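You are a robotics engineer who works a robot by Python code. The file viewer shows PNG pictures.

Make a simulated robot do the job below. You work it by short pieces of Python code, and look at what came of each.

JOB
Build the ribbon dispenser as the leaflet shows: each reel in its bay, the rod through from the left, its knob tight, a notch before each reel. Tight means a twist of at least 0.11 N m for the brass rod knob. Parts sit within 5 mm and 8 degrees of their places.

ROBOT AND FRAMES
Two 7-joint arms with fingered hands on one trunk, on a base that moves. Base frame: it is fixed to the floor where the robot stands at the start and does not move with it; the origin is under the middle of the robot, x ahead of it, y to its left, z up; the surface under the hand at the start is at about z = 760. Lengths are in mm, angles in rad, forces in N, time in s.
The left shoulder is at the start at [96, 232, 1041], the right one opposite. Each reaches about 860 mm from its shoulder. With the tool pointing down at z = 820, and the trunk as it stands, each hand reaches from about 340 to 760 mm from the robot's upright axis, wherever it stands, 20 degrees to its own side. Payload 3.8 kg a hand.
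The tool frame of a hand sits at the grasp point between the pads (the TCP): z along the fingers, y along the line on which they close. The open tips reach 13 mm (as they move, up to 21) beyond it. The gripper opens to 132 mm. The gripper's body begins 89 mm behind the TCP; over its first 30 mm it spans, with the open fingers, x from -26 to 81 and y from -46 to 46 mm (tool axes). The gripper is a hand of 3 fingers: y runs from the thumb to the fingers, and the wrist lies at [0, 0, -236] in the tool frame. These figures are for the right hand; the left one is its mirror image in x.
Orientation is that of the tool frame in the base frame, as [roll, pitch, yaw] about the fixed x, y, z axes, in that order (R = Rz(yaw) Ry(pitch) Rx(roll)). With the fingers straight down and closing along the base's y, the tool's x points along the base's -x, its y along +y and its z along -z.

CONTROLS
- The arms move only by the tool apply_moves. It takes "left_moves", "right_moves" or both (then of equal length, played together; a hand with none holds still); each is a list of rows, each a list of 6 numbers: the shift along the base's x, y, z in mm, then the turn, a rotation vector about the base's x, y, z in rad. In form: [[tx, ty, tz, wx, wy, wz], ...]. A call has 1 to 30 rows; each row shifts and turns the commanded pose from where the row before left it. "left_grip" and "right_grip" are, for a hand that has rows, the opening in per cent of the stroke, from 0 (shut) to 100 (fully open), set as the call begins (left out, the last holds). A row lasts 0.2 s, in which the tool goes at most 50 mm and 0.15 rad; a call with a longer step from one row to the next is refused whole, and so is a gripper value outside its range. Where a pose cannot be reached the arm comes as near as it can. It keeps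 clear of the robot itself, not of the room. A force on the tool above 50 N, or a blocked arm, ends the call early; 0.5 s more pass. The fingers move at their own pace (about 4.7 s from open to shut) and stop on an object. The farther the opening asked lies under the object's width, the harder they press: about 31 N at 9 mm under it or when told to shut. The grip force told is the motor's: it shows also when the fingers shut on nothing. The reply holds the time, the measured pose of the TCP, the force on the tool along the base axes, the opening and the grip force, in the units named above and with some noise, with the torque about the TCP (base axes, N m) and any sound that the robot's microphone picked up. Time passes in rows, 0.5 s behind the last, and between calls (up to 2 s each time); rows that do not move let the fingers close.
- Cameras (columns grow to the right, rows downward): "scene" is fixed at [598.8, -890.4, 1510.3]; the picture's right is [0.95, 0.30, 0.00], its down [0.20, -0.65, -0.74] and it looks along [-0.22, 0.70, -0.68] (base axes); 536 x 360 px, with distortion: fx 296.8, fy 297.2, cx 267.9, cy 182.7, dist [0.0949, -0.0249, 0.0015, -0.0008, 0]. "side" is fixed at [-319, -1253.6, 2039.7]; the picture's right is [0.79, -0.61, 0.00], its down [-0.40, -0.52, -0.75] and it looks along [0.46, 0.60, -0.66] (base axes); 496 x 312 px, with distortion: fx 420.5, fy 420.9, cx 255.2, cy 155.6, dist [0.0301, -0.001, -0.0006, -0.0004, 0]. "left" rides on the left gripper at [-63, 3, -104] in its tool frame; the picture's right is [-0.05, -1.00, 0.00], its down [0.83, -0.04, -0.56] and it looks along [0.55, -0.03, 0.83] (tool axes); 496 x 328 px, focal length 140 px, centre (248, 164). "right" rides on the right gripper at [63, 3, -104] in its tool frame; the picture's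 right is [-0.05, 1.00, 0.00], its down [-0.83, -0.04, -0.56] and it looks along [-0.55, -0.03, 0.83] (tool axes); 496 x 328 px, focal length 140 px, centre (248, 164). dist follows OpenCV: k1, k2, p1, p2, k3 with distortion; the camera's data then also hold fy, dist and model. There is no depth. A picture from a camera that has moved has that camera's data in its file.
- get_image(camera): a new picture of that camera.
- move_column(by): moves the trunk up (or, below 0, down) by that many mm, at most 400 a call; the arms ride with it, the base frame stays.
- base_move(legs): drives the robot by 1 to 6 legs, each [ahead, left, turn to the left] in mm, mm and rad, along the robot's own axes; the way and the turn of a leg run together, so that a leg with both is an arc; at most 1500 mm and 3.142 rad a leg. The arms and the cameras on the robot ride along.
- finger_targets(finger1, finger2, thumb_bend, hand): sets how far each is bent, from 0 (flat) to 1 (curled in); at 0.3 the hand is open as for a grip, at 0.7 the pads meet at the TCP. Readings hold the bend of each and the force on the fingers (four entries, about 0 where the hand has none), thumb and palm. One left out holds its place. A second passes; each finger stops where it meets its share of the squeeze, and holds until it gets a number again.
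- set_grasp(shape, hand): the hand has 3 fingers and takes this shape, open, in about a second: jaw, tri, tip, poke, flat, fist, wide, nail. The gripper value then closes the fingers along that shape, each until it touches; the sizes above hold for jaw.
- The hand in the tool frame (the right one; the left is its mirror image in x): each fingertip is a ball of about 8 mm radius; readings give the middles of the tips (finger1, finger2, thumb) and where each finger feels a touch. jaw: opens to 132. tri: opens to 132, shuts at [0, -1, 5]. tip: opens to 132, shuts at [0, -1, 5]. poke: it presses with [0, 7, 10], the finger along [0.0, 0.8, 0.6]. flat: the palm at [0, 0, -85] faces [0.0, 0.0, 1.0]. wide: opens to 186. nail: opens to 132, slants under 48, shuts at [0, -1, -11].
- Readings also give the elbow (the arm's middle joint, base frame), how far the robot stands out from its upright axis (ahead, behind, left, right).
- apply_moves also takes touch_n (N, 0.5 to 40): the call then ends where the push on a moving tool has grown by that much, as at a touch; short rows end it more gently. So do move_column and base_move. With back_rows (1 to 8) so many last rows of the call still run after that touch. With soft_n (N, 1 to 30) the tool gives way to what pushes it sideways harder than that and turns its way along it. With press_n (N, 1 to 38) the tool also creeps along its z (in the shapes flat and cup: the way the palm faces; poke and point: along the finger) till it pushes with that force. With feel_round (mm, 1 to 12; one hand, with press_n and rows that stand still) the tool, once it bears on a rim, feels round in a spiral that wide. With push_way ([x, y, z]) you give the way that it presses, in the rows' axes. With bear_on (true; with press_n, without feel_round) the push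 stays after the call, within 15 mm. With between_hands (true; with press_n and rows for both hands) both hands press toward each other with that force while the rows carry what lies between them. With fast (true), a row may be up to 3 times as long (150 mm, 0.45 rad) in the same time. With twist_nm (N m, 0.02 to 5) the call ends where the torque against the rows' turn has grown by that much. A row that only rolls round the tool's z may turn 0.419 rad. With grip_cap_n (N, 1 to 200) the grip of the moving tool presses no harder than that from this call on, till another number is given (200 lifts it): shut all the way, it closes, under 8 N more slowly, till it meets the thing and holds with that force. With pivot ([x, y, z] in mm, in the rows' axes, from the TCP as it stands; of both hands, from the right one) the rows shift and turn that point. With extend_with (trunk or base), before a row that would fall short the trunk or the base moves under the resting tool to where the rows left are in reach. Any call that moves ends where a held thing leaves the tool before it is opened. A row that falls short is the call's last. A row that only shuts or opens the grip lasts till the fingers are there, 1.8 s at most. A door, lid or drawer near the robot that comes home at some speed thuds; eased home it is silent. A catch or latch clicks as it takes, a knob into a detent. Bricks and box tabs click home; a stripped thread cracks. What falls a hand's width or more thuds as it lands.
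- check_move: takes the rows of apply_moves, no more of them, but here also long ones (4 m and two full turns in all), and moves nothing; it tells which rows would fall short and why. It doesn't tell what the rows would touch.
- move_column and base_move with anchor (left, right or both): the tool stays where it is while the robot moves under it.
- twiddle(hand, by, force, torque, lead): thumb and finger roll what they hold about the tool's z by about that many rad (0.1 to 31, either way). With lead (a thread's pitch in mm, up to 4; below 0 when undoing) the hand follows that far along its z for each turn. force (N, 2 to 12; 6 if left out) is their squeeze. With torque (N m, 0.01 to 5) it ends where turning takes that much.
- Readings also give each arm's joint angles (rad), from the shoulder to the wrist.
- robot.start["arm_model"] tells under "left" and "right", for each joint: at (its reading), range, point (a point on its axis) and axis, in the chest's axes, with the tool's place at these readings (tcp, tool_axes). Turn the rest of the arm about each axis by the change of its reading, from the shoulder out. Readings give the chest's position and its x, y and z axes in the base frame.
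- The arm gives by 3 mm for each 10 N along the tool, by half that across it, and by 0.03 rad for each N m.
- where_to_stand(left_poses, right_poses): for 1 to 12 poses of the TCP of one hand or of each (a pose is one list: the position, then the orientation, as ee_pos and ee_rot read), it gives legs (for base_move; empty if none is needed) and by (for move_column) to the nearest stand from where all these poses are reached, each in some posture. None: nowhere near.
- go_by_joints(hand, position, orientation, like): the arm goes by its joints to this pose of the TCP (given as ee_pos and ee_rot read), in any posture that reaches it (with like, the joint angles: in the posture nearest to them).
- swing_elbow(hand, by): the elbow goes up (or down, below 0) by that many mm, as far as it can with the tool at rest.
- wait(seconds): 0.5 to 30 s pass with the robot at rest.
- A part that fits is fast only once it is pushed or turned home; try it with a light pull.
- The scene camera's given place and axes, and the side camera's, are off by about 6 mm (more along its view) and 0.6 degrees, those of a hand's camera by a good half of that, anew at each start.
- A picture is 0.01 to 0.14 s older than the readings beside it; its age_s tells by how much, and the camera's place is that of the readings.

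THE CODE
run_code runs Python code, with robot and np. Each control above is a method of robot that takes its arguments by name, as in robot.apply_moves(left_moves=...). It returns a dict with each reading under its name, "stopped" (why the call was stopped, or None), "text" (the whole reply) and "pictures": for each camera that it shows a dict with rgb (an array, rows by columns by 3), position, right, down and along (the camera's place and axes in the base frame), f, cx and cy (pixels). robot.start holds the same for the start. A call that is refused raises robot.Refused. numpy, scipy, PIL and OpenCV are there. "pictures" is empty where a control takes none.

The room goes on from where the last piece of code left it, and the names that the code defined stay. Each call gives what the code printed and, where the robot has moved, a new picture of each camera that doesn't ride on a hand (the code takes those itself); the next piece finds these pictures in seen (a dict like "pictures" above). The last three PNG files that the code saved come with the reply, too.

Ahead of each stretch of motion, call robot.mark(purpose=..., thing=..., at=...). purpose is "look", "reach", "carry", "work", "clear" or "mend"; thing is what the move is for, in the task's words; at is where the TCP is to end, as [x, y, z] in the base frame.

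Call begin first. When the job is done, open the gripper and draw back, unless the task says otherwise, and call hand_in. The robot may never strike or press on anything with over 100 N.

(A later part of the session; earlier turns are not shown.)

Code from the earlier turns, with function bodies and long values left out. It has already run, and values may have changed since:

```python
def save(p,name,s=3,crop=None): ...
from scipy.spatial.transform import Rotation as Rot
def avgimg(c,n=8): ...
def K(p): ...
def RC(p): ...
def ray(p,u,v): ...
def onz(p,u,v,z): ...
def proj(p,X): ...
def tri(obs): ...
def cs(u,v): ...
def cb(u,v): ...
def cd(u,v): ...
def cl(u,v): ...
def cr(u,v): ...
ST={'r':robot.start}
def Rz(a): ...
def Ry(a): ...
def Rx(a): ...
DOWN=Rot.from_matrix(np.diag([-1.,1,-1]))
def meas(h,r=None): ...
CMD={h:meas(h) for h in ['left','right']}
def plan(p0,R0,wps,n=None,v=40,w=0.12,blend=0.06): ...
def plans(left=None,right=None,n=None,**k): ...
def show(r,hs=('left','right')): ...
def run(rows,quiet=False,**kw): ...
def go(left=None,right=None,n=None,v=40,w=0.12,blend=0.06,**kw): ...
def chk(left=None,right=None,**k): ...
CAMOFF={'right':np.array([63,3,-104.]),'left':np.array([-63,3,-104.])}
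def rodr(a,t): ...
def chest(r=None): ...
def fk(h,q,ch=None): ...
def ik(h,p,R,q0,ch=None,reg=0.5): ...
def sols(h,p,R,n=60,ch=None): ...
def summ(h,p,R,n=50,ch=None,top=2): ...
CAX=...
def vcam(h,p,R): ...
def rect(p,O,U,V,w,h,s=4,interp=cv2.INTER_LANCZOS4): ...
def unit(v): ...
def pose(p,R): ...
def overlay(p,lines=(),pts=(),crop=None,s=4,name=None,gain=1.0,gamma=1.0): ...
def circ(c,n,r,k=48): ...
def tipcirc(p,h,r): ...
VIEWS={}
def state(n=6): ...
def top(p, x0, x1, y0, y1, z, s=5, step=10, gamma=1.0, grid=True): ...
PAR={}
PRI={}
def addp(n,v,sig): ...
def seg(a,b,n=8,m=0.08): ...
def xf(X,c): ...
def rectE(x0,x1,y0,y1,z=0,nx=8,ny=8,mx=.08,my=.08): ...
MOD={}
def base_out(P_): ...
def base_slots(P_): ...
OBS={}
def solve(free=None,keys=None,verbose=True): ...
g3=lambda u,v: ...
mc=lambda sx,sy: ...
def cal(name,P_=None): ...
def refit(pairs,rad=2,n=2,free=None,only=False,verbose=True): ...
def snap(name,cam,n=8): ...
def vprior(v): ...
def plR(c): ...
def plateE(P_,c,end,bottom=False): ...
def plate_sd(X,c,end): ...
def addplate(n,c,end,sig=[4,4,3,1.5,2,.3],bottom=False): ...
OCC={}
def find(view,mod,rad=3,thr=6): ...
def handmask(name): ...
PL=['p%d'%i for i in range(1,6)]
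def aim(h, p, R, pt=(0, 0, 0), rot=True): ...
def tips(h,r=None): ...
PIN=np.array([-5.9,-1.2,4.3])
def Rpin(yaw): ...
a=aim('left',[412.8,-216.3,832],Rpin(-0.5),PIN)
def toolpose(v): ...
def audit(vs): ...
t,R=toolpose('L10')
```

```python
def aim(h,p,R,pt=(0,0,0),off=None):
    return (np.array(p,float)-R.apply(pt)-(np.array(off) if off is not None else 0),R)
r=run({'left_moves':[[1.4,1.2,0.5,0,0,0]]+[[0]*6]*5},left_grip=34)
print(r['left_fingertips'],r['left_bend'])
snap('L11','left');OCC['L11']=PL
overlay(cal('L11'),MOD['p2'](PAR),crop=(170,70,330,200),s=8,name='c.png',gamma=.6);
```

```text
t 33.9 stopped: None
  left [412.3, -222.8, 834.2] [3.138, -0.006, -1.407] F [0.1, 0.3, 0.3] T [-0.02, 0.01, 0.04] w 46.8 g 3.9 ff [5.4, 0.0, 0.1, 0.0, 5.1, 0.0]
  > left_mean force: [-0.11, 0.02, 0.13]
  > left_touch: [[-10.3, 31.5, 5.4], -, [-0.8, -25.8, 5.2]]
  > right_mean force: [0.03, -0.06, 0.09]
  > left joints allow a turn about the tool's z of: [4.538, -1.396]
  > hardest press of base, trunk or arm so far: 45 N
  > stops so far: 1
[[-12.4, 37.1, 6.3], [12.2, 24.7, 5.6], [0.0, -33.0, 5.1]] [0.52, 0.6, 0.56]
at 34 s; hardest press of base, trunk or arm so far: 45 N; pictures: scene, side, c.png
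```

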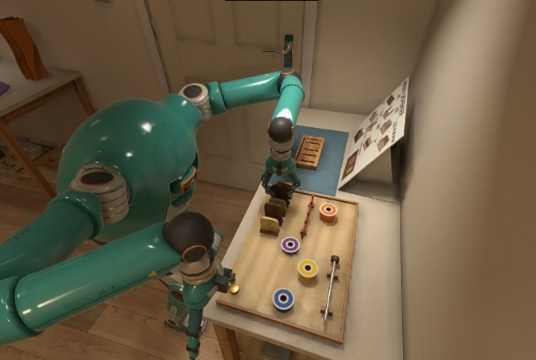

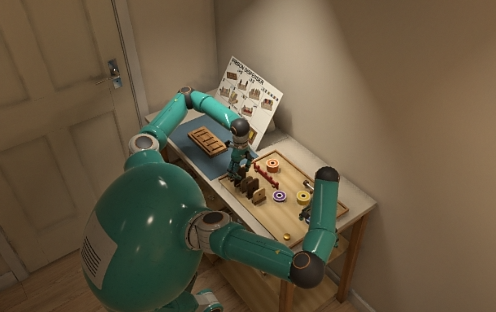

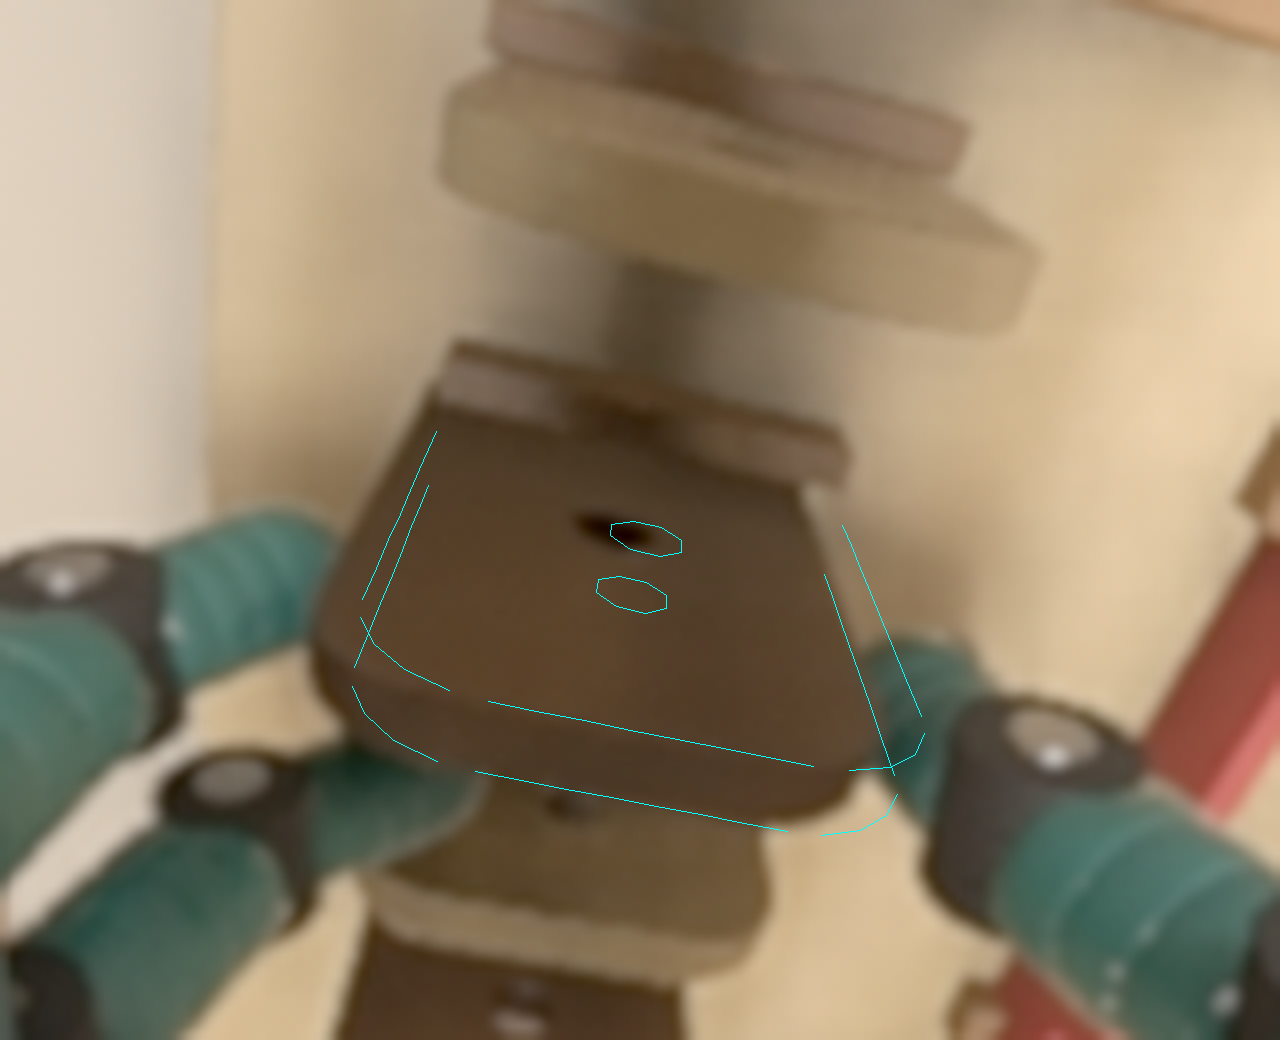

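```python
def ft(h='left',**k):
    r=robot.finger_targets(hand=h,**k); ST['r']=r; show(r,[h]); print(r[h+'_fingertips'],r[h+'_bend']); return r
_show=show
def show(r,hs=('left','right')):
    print('t',r.get('time'),'stopped:',r['stopped'])
    for h in hs:
        print(' ',h,r[h+'_ee_pos'],r[h+'_ee_rot'],'F',r[h+'_wrist_force'],'T',r[h+'_wrist_torque'],'w',r[h+'_width'],'g',r[h+'_grasp_force'],'ff',r[h+'_finger forces'],'cmd',CMD[h][0].round(1).tolist())
    std=set(robot.start.keys())
    for l in r['text'].split('\n'):
        if l.split(':')[0] not in std and not any(s in l for s in('joints allow','so far: 45 N','stops so far')) and l!=r['stopped']: print('  >',l)
r=ft(finger1=0.61,finger2=0.48)
snap('L12','left');OCC['L12']=PL
overlay(cal('L12'),MOD['p2'](PAR),crop=(170,70,330,200),s=8,name='c.png',gamma=.6);
```

```text
t 34.8 stopped: None
  left [412.2, -222.9, 834.5] [3.137, -0.006, -1.407] F [1.3, -0.3, 1.8] T [0.0, 0.05, 0.02] w 55.4 g 6.7 ff [6.7, 0.1, 0.0, 0.1, 6.5, 0.1] cmd [412.4, -222.2, 835.2]
  > left_mean force: [-0.27, 0.0, 0.87]
  > left_touch: [[-10.5, 27.7, 7.5], -, [-1.5, -29.3, 4.9]]
  > right_mean force: [-0.03, -0.16, 0.11]
[[-12.3, 33.6, 6.7], [11.7, 44.1, 5.5], [0.3, -36.7, 5.3]] [0.54, 0.48, 0.54]
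at 35 s; hardest press of base, trunk or arm so far: 45 N; pictures: scene, side, c.png
```

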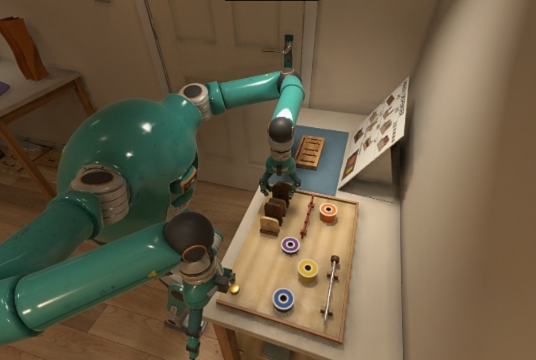

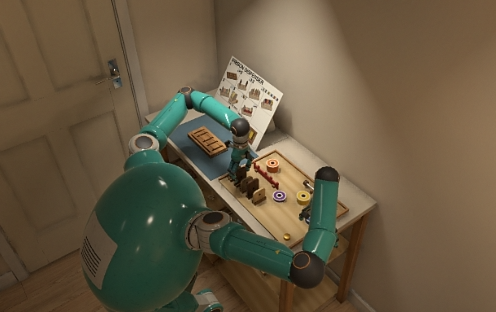

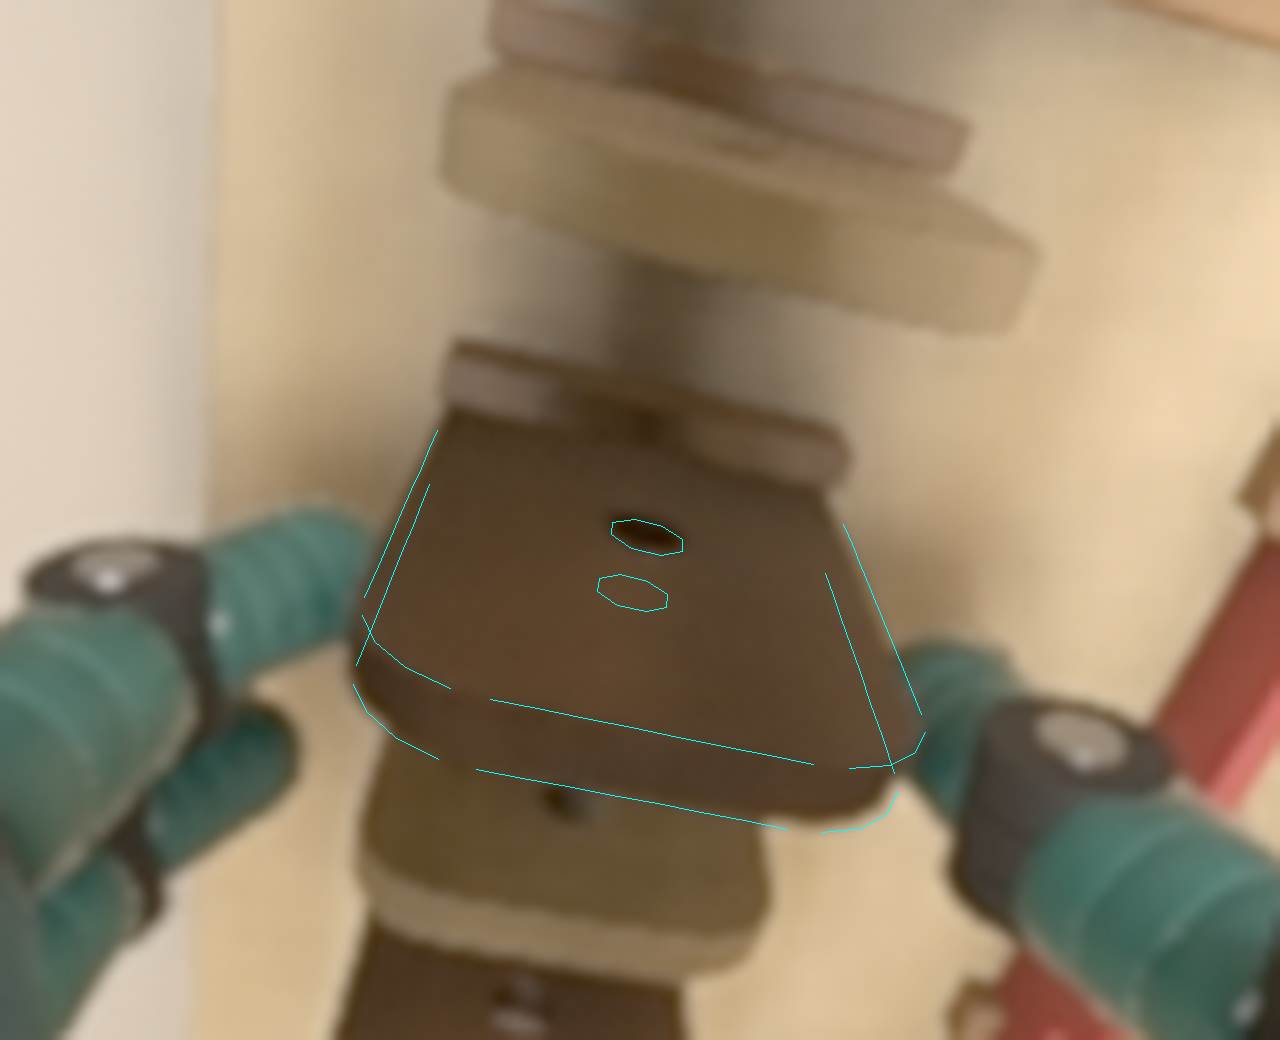

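```python
r=ft(finger1=0.69,thumb_bend=0.63)
snap('L13','left');OCC['L13']=PL
overlay(cal('L13'),MOD['p2'](PAR),crop=(170,70,330,200),s=6,name='a.png',gamma=.6);
def slot(i,z=0):
    return xf(np.array([[PAR['slotd'][0],PAR['slots'][i],z]]),PAR['base'])[0]
ff=r['left_finger forces']
if ff[0]>5 and ff[4]>5:
    F=np.array(r['left_fingertips']); pin=(F[0]+F[2])/2; print(pin)
    a=aim('left',slot(0,64+14),Rpin(0.3),pin,[0.2,0.3,-0.5]); p,R=CMD['left']
    robot.mark(purpose='carry',thing='left end plate',at=(a[0]-[0,0,28]).round().tolist())
    r=go(left=[(p+[0,0,95],R),(p+[10,110,95],R),(a[0]+[0,0,35],a[1]),a],blend=0.035)
    print(r['left_fingertips'])
    save(snap('L14','left'),'b.png',6,(130,50,370,250))
```

```text
t 35.7 stopped: None
  left [412.8, -223.0, 836.4] [3.138, -0.007, -1.407] F [-0.6, -0.3, 4.4] T [0.03, 0.05, 0.0] w 54.3 g 11.9 ff [11.9, 0.0, 0.0, 0.0, 11.7, 0.0] cmd [412.4, -222.2, 835.2]
  > left_mean force: [0.27, -0.51, 3.07]
  > left_touch: [[-10.9, 32.7, 8.2], -, [-0.4, -25.0, 6.6]]
  > right_mean force: [0.13, -0.1, 0.05]
[[-12.0, 37.3, 9.1], [11.7, 44.1, 5.5], [0.0, -31.6, 7.5]] [0.51, 0.48, 0.6]
[-6.    2.85  8.3 ]
t 39.5 stopped: None
  left [460.3, 176.7, 869.9] [-3.136, -0.001, -1.398] F [0.3, 0.6, 0.0] T [0.01, -0.01, -0.03] w 54.3 g 11.8 ff [11.7, 0.0, 0.0, 0.0, 11.7, 0.1] cmd [458.9, 176.3, 870.1]
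  > left_touch: [[-10.6, 32.2, 8.1], -, [-0.2, -24.7, 7.4]]
[[-11.8, 36.7, 9.6], [11.7, 44.1, 5.5], [0.0, -31.6, 7.5]]
at 40 s; hardest press of base, trunk or arm so far: 45 N; pictures: scene, side, a.png, b.png
```

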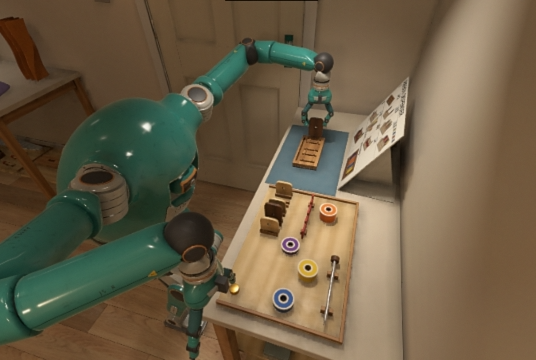

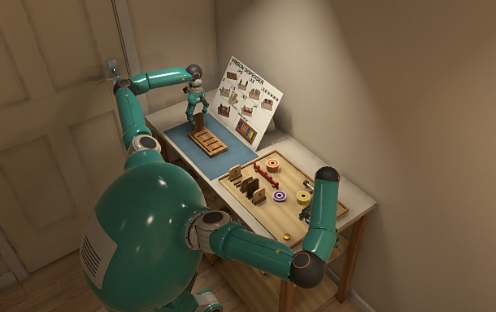

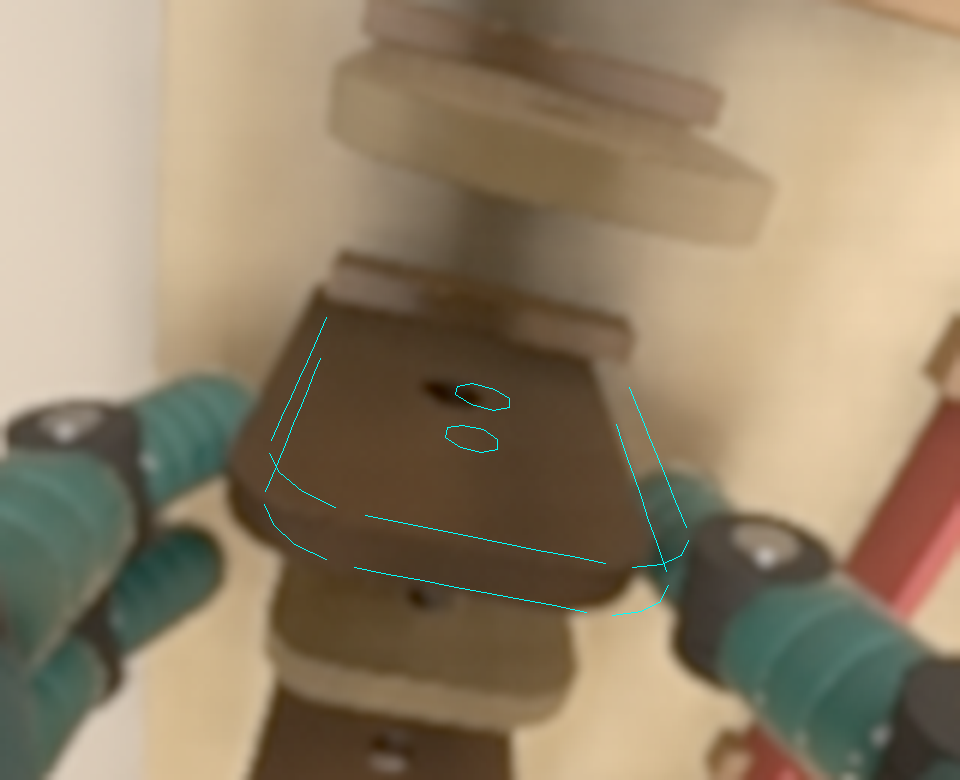

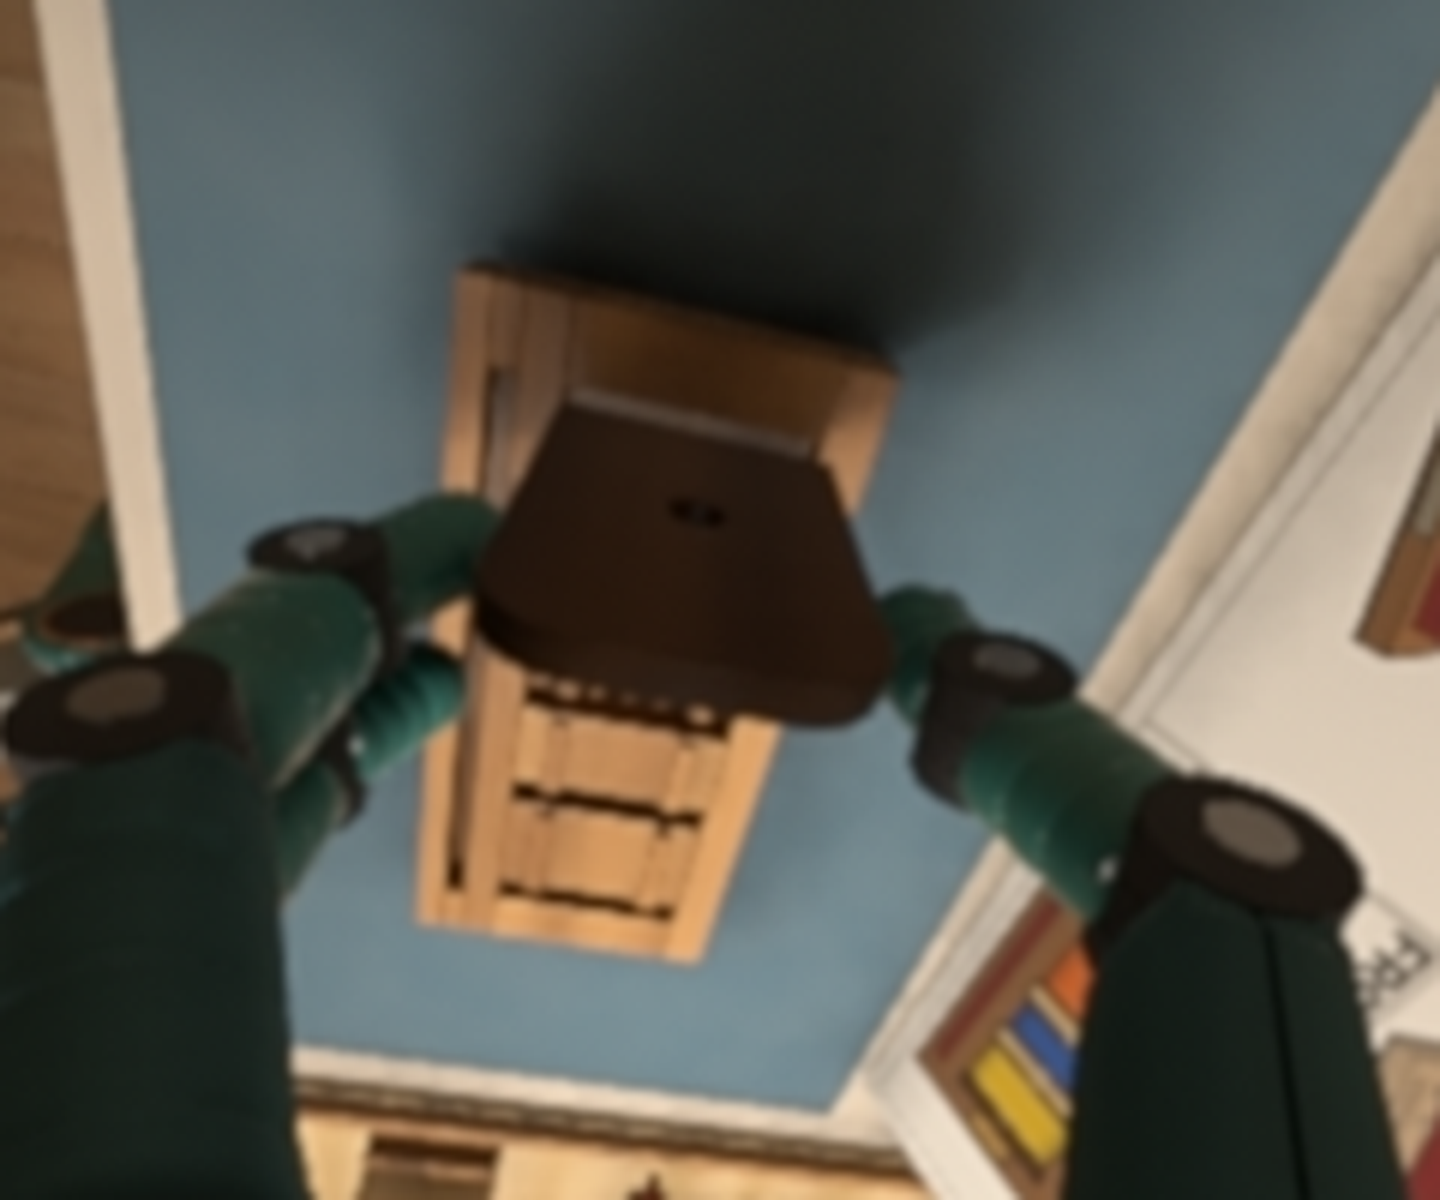

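```python
PAR['pld'][6]=43; PRI['pld'][0][6]=43; PRI['pld'][1][6]=1
def vprior(v):
    p=VIEWS[v]; m=meas(p['cam'],p['r']); c=p.get('cmd',m)
    free=np.linalg.norm(p['r'][p['cam']+'_wrist_force'])<2.5
    vc=vcam(p['cam'],m[0]+(0.35*(c[0]-m[0]) if free else 0),m[1])
    addp('v_'+v,np.r_[0.9*(vc['position']-p['position']),0.6*Rot.from_matrix(RC(vc).T@RC(p)).as_rotvec()],[.7]*3+[.0013]*3)
PLACED=[]
def held(v,end,dz,i,name=None,pic='a.png'):
    n=name or 'h'+v; r=VIEWS[v]['r']; vprior(v); t,R=toolpose(v); T=t+R.apply(r['left_fingertips']); c=(T[0]+T[2])/2
    yaw=np.degrees((R*Rpin(0).inv()).as_rotvec()[2])
    addplate(n,[c[0],c[1],t[2]-dz,yaw,0,0],end,[1.5,1.5,.7,1.5,2.5,2],True); OCC[v]=PLACED+[n]
    refit([(v,'base'),(v,'mat')],rad=2,free=['v_'+v],only=True,verbose=2)
    refit([(v,n)],rad=3,n=3,free=[n],only=True)
    c=PAR[n]; b=c[:3]+plR(c)@[0,0,-PAR['pld'][6]]; print('tool',toolpose(v)[0],'bottom',b,'slot',slot(i),'d',slot(i)-b)
    overlay(cal(v),MOD[n](PAR)+MOD['base'](PAR),crop=(180,80,310,215),s=8,name=pic,gamma=.55)
    return c,b
c,b=held('L14',True,25.5,0)
```

```text
L14/base:87:0.18 L14/mat:60:0.11
v_L14 [-0.11, 0.07, 0.02, -0.0, -0.0, 0.0] +- [0.28, 0.23, 0.17, 0.0, 0.0, 0.0]
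L14/hL14:52:0.22
hL14 [455.09, 182.93, 843.22, -0.23, 0.22, -0.54] +- [0.17, 0.25, 0.5, 0.38, 0.22, 0.51]
tool [459.519 176.916 869.18 ] bottom [455.497 183.095 800.222] slot [455.234 181.949 783.26 ] d [ -0.263  -1.146 -16.962]
at 40 s; hardest press of base, trunk or arm so far: 45 N; pictures: a.png
```

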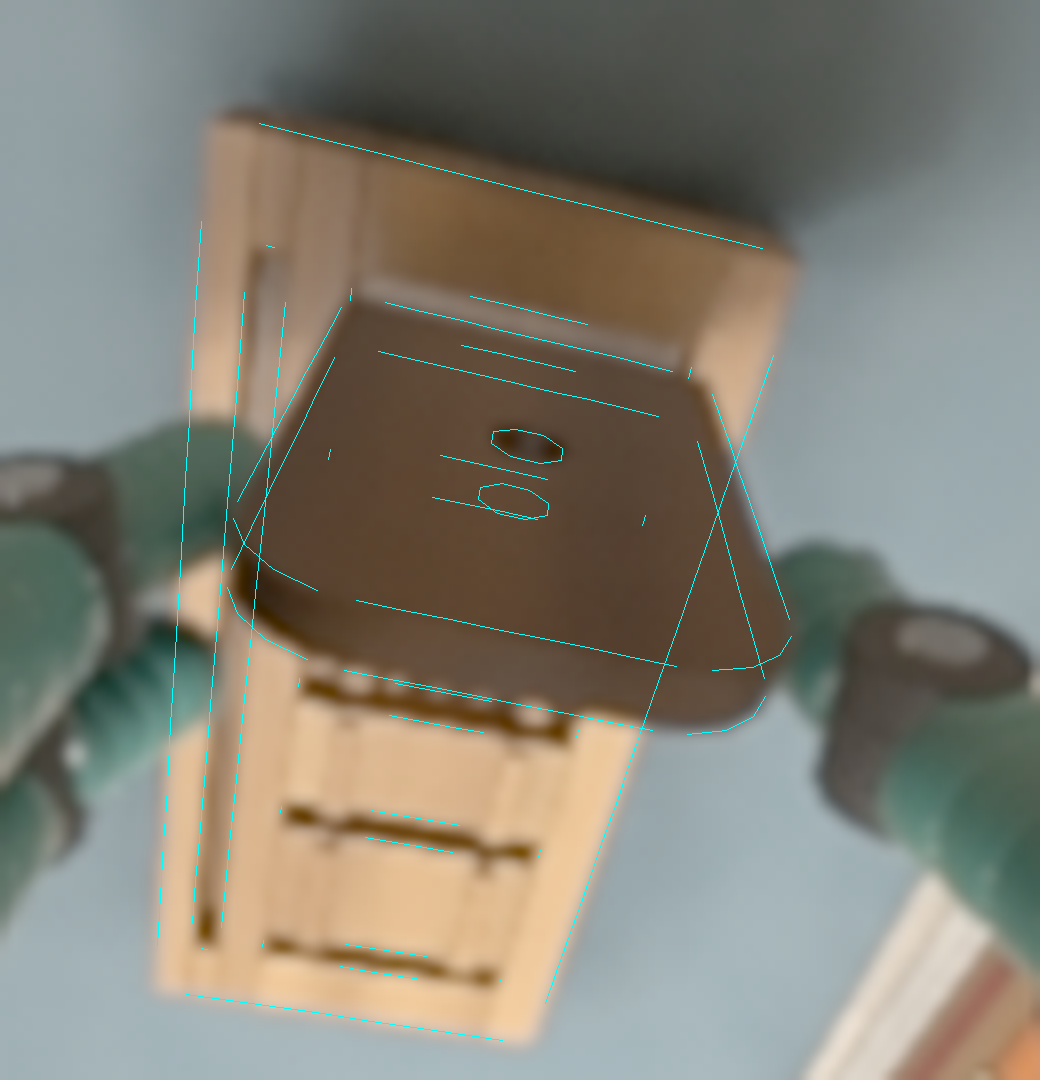

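```python
def down(h,d,total,step=4,touch=6,rot=(0,0,0),k=2,**kw):
    n=int(np.ceil(total/step)); rows=[[0,0,-total/n,0,0,0] for i in range(n)]
    for i in range(min(k,n)): rows[i][0]=float(d[0]/k); rows[i][1]=float(d[1]/k); rows[i][3:]=[float(x/k) for x in rot]
    return run({h+'_moves':rows},touch_n=touch,**kw)
z0=meas('left')[0][2]
r=down('left',[-0.2,-0.7],36)
print('depth',z0-r['left_ee_pos'][2]-16.96,r['left_fingertips'])
save(snap('L15','left'),'b.png',8,(180,80,310,215))
```

```text
t 41.4 stopped: stopped in row 7 (left hand): the force on the tool changed by as much as was asked; the commanded pose now lies on the row's line, as far along as the tool got
  left [457.7, 175.4, 850.9] [-3.136, -0.001, -1.398] F [0.2, 0.7, -0.9] T [0.03, 0.03, 0.0] w 53.9 g 11.4 ff [11.7, 0.0, 0.0, 0.0, 11.5, 0.1] cmd [457.7, 175.4, 850.9]
  > left_touch: [[-11.6, 31.4, 8.2], -, [-0.5, -25.2, 7.0]]
depth 2.039999999999999 [[-11.8, 36.7, 9.6], [11.7, 44.1, 5.5], [0.0, -31.6, 7.5]]
at 41 s; hardest press of base, trunk or arm so far: 45 N; pictures: scene, side, b.png
```

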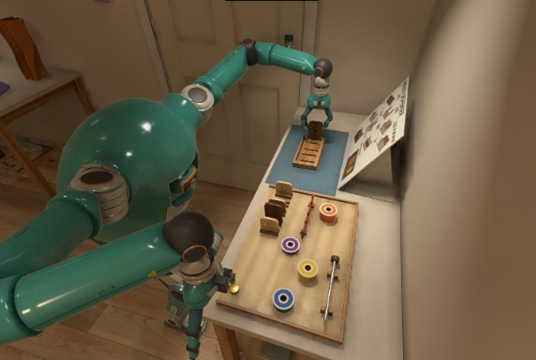

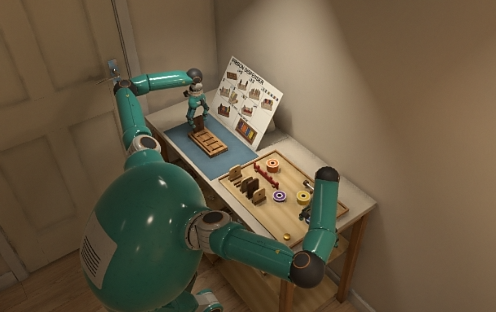

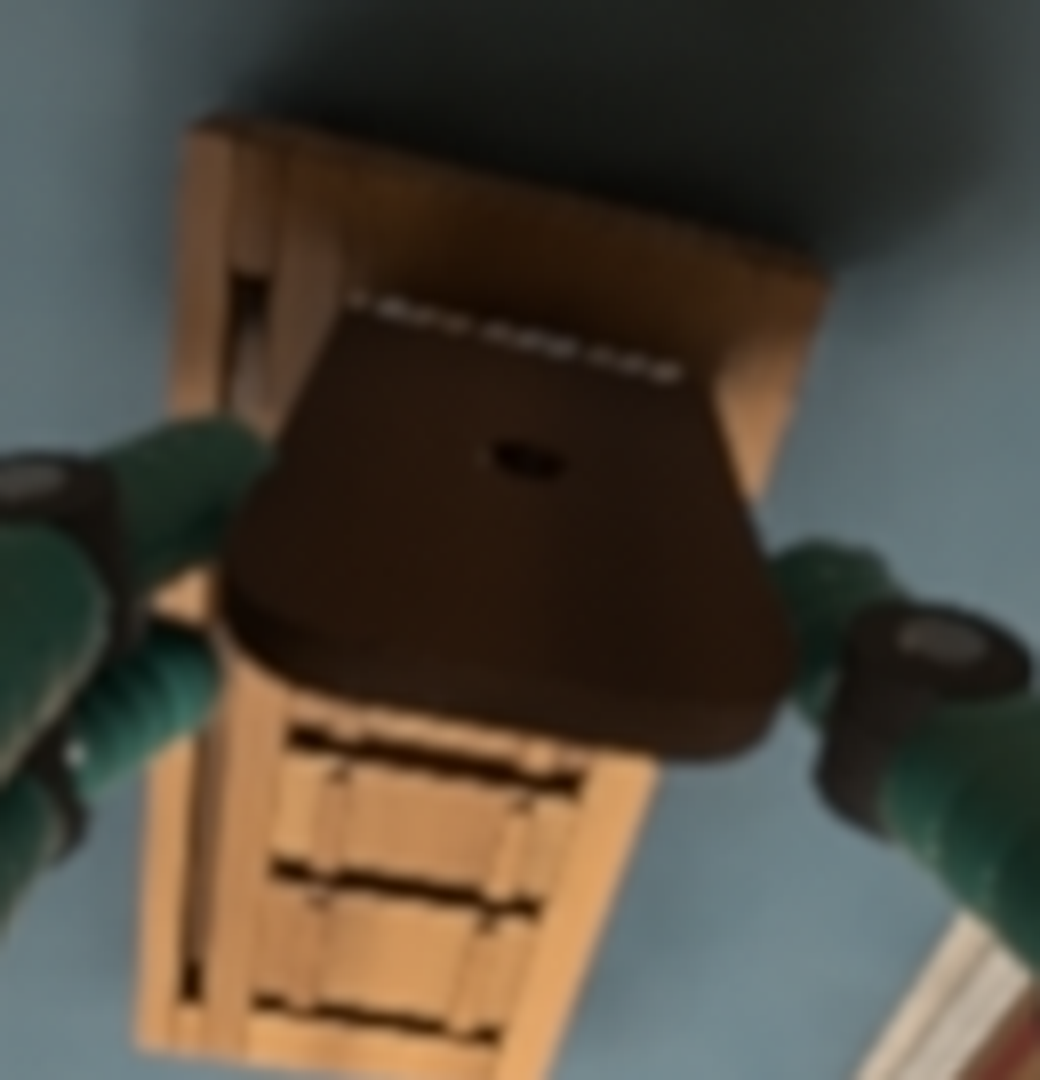

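```python
def held(v,end,dz,i,name=None,pic='a.png',sz=.7):
    n=name or 'h'+v; r=VIEWS[v]['r']; vprior(v); t,R=toolpose(v); T=t+R.apply(r['left_fingertips']); c=(T[0]+T[2])/2
    yaw=np.degrees((R*Rpin(0).inv()).as_rotvec()[2])
    addplate(n,[c[0],c[1],t[2]-dz,yaw,0,0],end,[1.5,1.5,sz,1.5,2.5,3],True); OCC[v]=PLACED+[n]
    refit([(v,'base'),(v,'mat')],rad=2,free=['v_'+v],only=True,verbose=0)
    refit([(v,n)],rad=3,n=4,free=[n],only=True)
    c=PAR[n]; b=c[:3]+plR(c)@[0,0,-PAR['pld'][6]]; print('tool',toolpose(v)[0],'bottom',b,'slot',slot(i),'d',slot(i)-b)
    save(np.hstack([overlay(cal(v),E,crop=(190,95,300,200),s=7.5,gamma=.5) for E in (MOD[n](PAR)+MOD['base'](PAR),[])]),pic,1)
    return c,b
c,b=held('L15',True,22,0,sz=3)
# close views of the empty slots
for v,n_ in (('L6','b.png'),):
    save(top(cal(v),395,505,135,210,783.2,14,step=5,gamma=.55),n_,1)
save(top(cal('L8'),395,505,135,210,783.2,14,step=5,gamma=.55),'c.png',1)
```

```text
L15/hL15:46:0.10
hL15 [454.12, 180.77, 829.34, 0.22, 0.03, -0.75] +- [0.21, 0.37, 0.73, 0.38, 0.29, 0.55]
tool [458.602 175.03  850.593] bottom [454.687 180.793 786.344] slot [455.234 181.949 783.26 ] d [ 0.546  1.156 -3.083]
at 41 s; hardest press of base, trunk or arm so far: 45 N; pictures: a.png, b.png, c.png
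```

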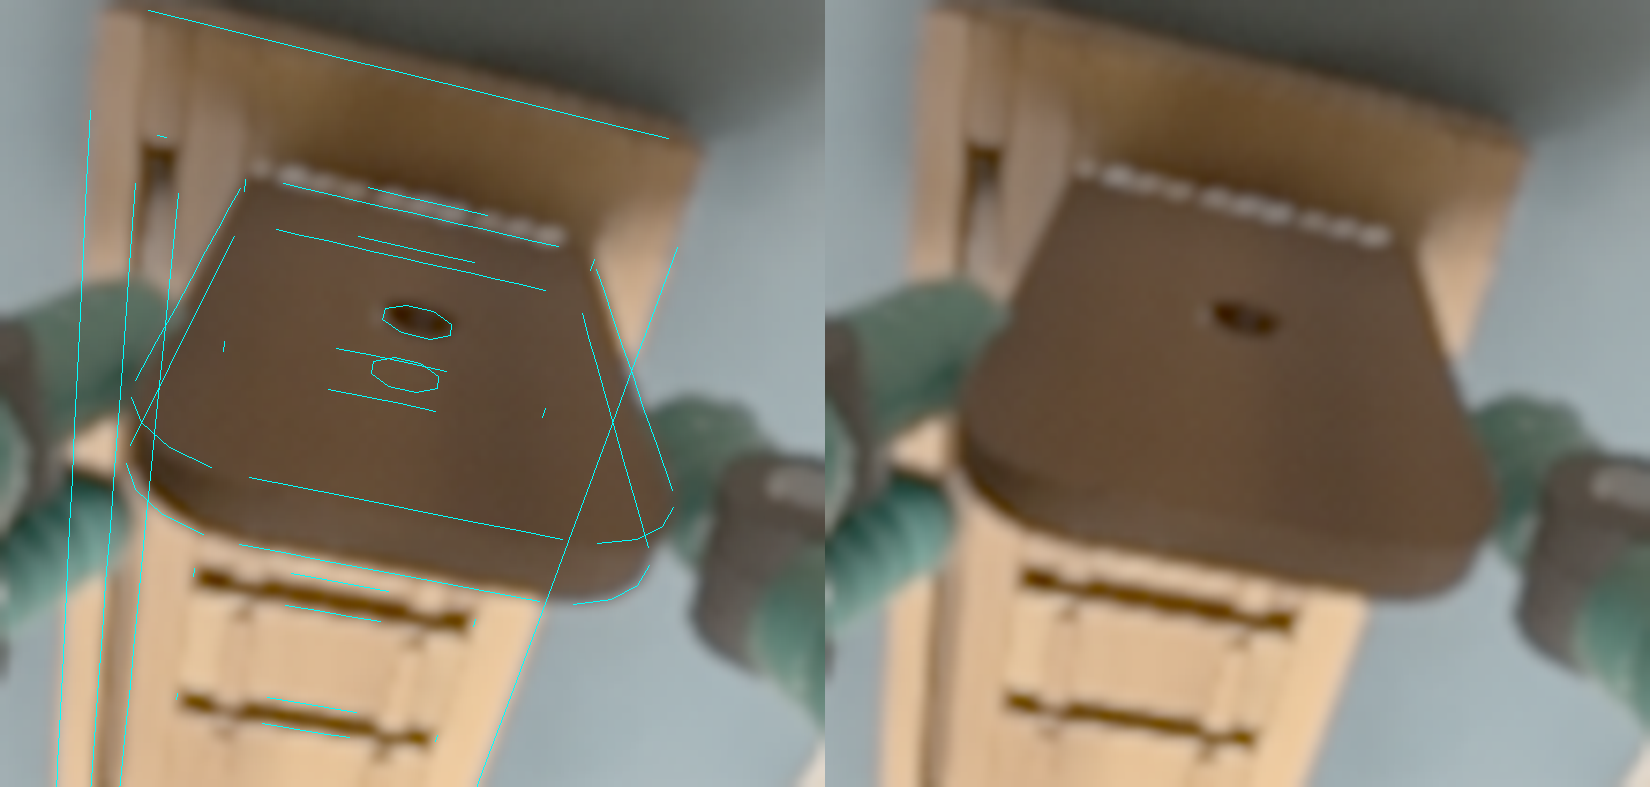

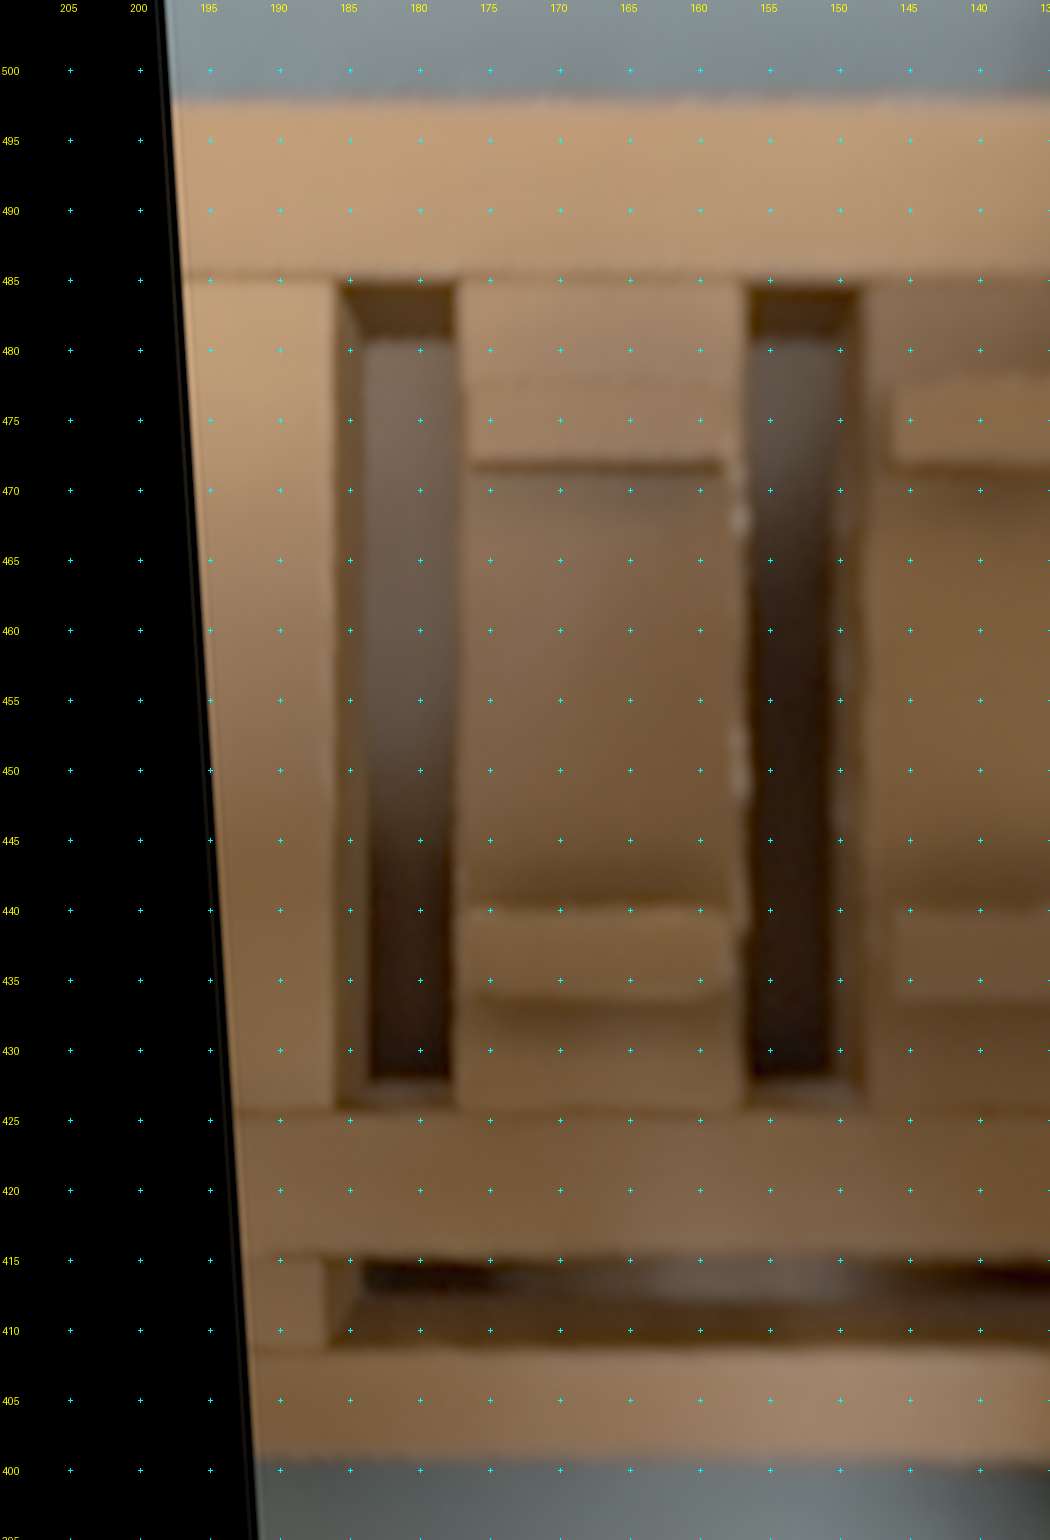

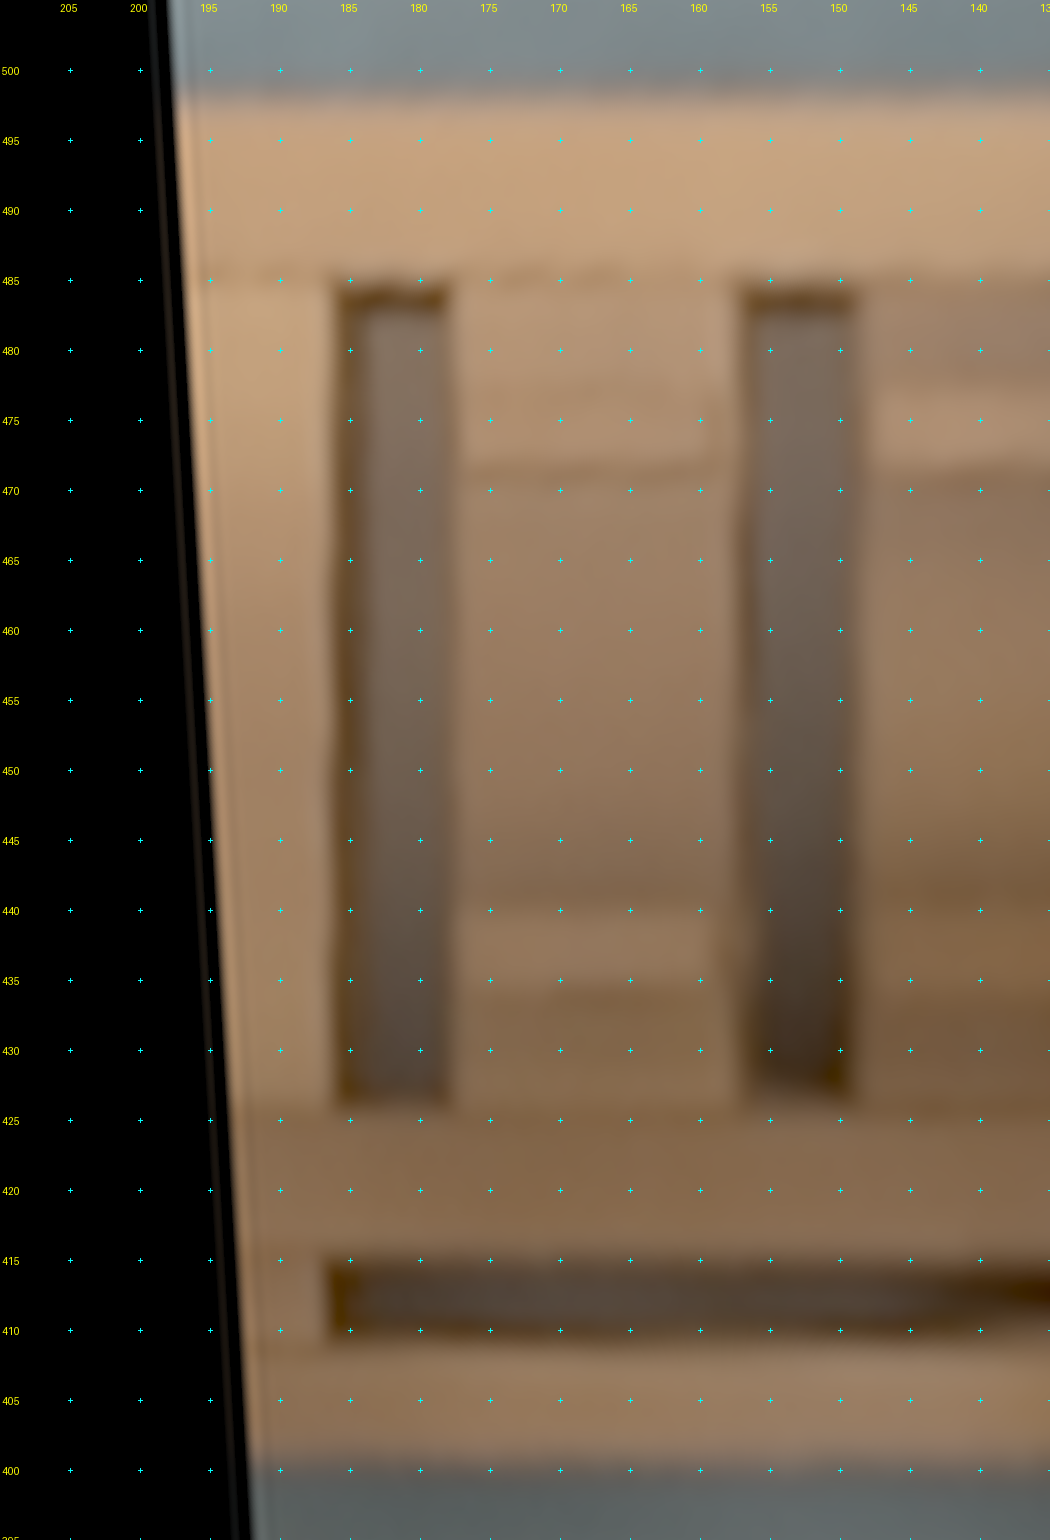

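```python
z0=meas('left')[0][2]
rows=[[0.6,0.9,0.5,0,0,0],[0]*6]+[[0,0,-0.8,0,0,0]]*6+[[0,0,-1.5,0,0,0]]*8
r=run({'left_moves':rows},touch_n=3.5)
print('sank',z0-r['left_ee_pos'][2],r['left_fingertips'])
snap('L16','left');c,b=held('L16',True,21.3,0,sz=1.5)
```

```text
t 44.1 stopped: stopped in row 11 (left hand): the force on the tool changed by as much as was asked; the commanded pose now lies on the row's line, as far along as the tool got
  left [459.1, 177.5, 847.3] [-3.136, -0.001, -1.398] F [0.0, 1.0, -0.2] T [0.01, 0.0, -0.02] w 54.3 g 12.1 ff [11.9, 0.0, 0.0, 0.0, 11.8, 0.0] cmd [459.1, 177.5, 847.3]
  > left_touch: [[-11.5, 31.9, 9.1], -, [-0.8, -25.7, 7.0]]
sank 3.6000000000000227 [[-11.8, 36.7, 9.6], [11.7, 44.1, 5.5], [0.0, -31.6, 7.5]]
L16/hL16:45:0.15
hL16 [455.77, 182.7, 825.31, -0.14, 2.0, 0.2] +- [0.19, 0.32, 0.65, 0.43, 0.32, 0.52]
tool [459.873 176.983 846.857] bottom [455.627 184.204 782.335] slot [455.234 181.949 783.26 ] d [-0.394 -2.255  0.926]
at 44 s; hardest press of base, trunk or arm so far: 45 N; pictures: scene, side, a.png
```

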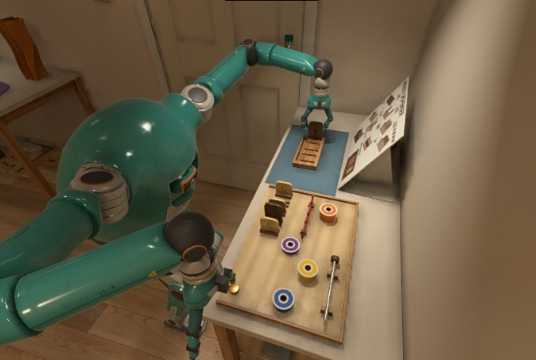

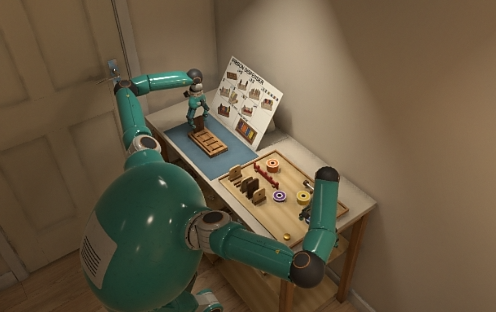

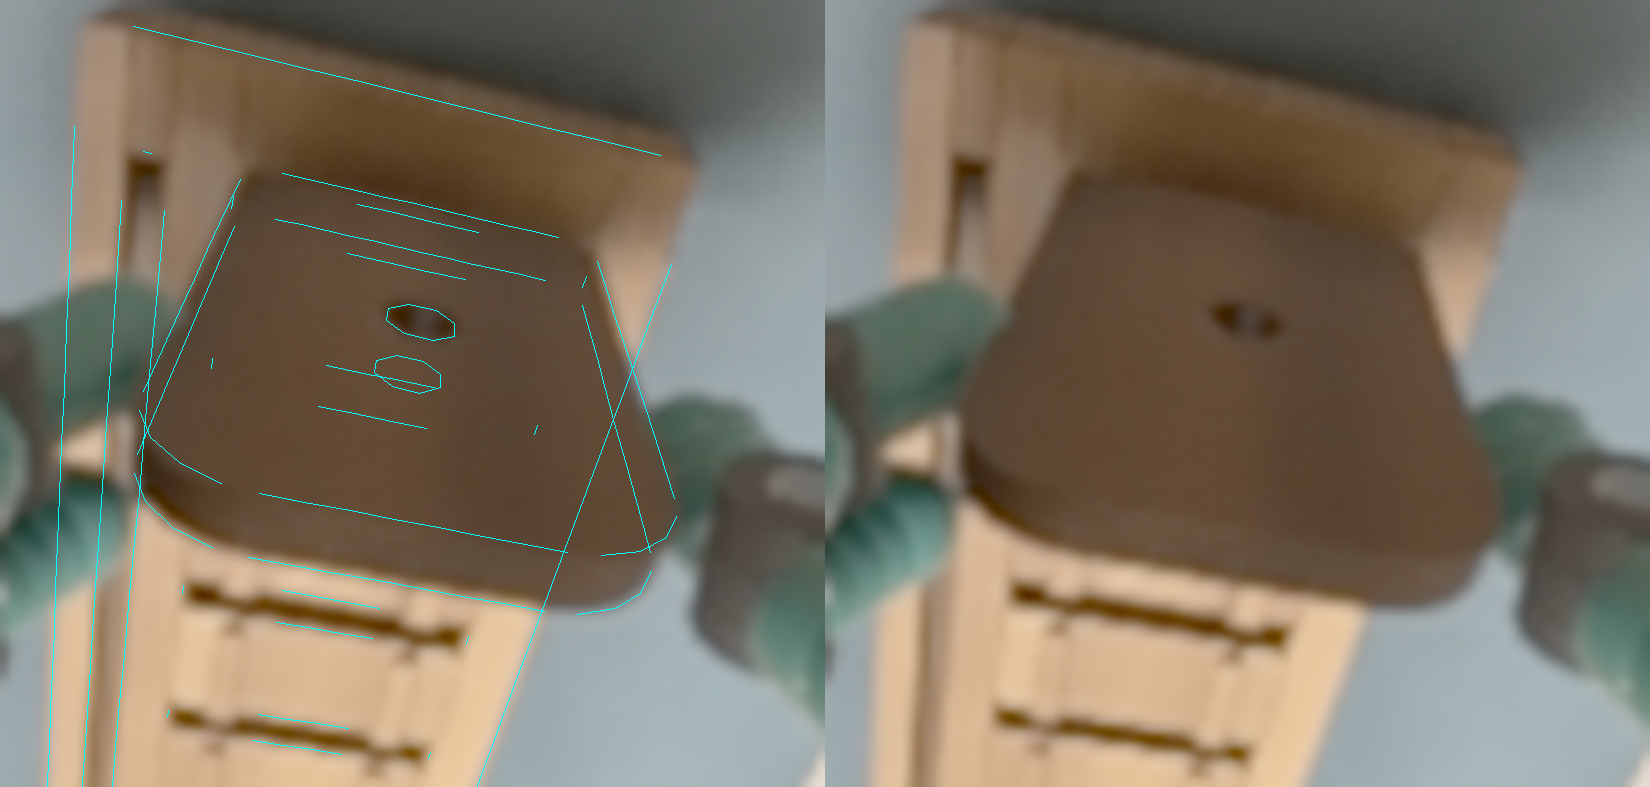

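```python
z0=meas('left')[0][2]
robot.mark(purpose='work',thing='left end plate',at=[459,176,835])
rows=[[-0.04,-0.4,0,0,0,0]]*7+[[0]*6]*3
r=run({'left_moves':rows},press_n=2)
print('sank',z0-r['left_ee_pos'][2],r['left_fingertips'])
snap('L17','left');c,b=held('L17',True,21.3,0,sz=1.5)
```

```text
t 46.3 stopped: None
  left [458.5, 174.6, 847.3] [-3.136, -0.001, -1.398] F [-0.4, 0.5, 1.7] T [0.05, 0.05, 0.03] w 53.6 g 10.9 ff [11.1, 0.0, 0.1, 0.0, 10.9, 0.0] cmd [458.5, 174.6, 847.3]
  > left_mean force: [-0.04, -0.24, 1.4]
  > left_touch: [[-11.1, 31.7, 8.7], -, [-1.2, -26.1, 7.2]]
  > right_mean force: [-0.42, -0.07, 0.22]
sank 0.0 [[-11.4, 36.3, 8.8], [11.7, 44.1, 5.5], [0.0, -31.6, 7.5]]
L17/hL17:50:0.28
hL17 [455.8, 180.64, 825.18, 0.15, 5.17, 0.62] +- [0.16, 0.28, 0.56, 0.43, 0.3, 0.42]
tool [459.311 174.305 846.133] bottom [455.318 184.511 782.354] slot [455.234 181.949 783.26 ] d [-0.085 -2.562  0.906]
at 46 s; hardest press of base, trunk or arm so far: 45 N; pictures: scene, side, a.png
```

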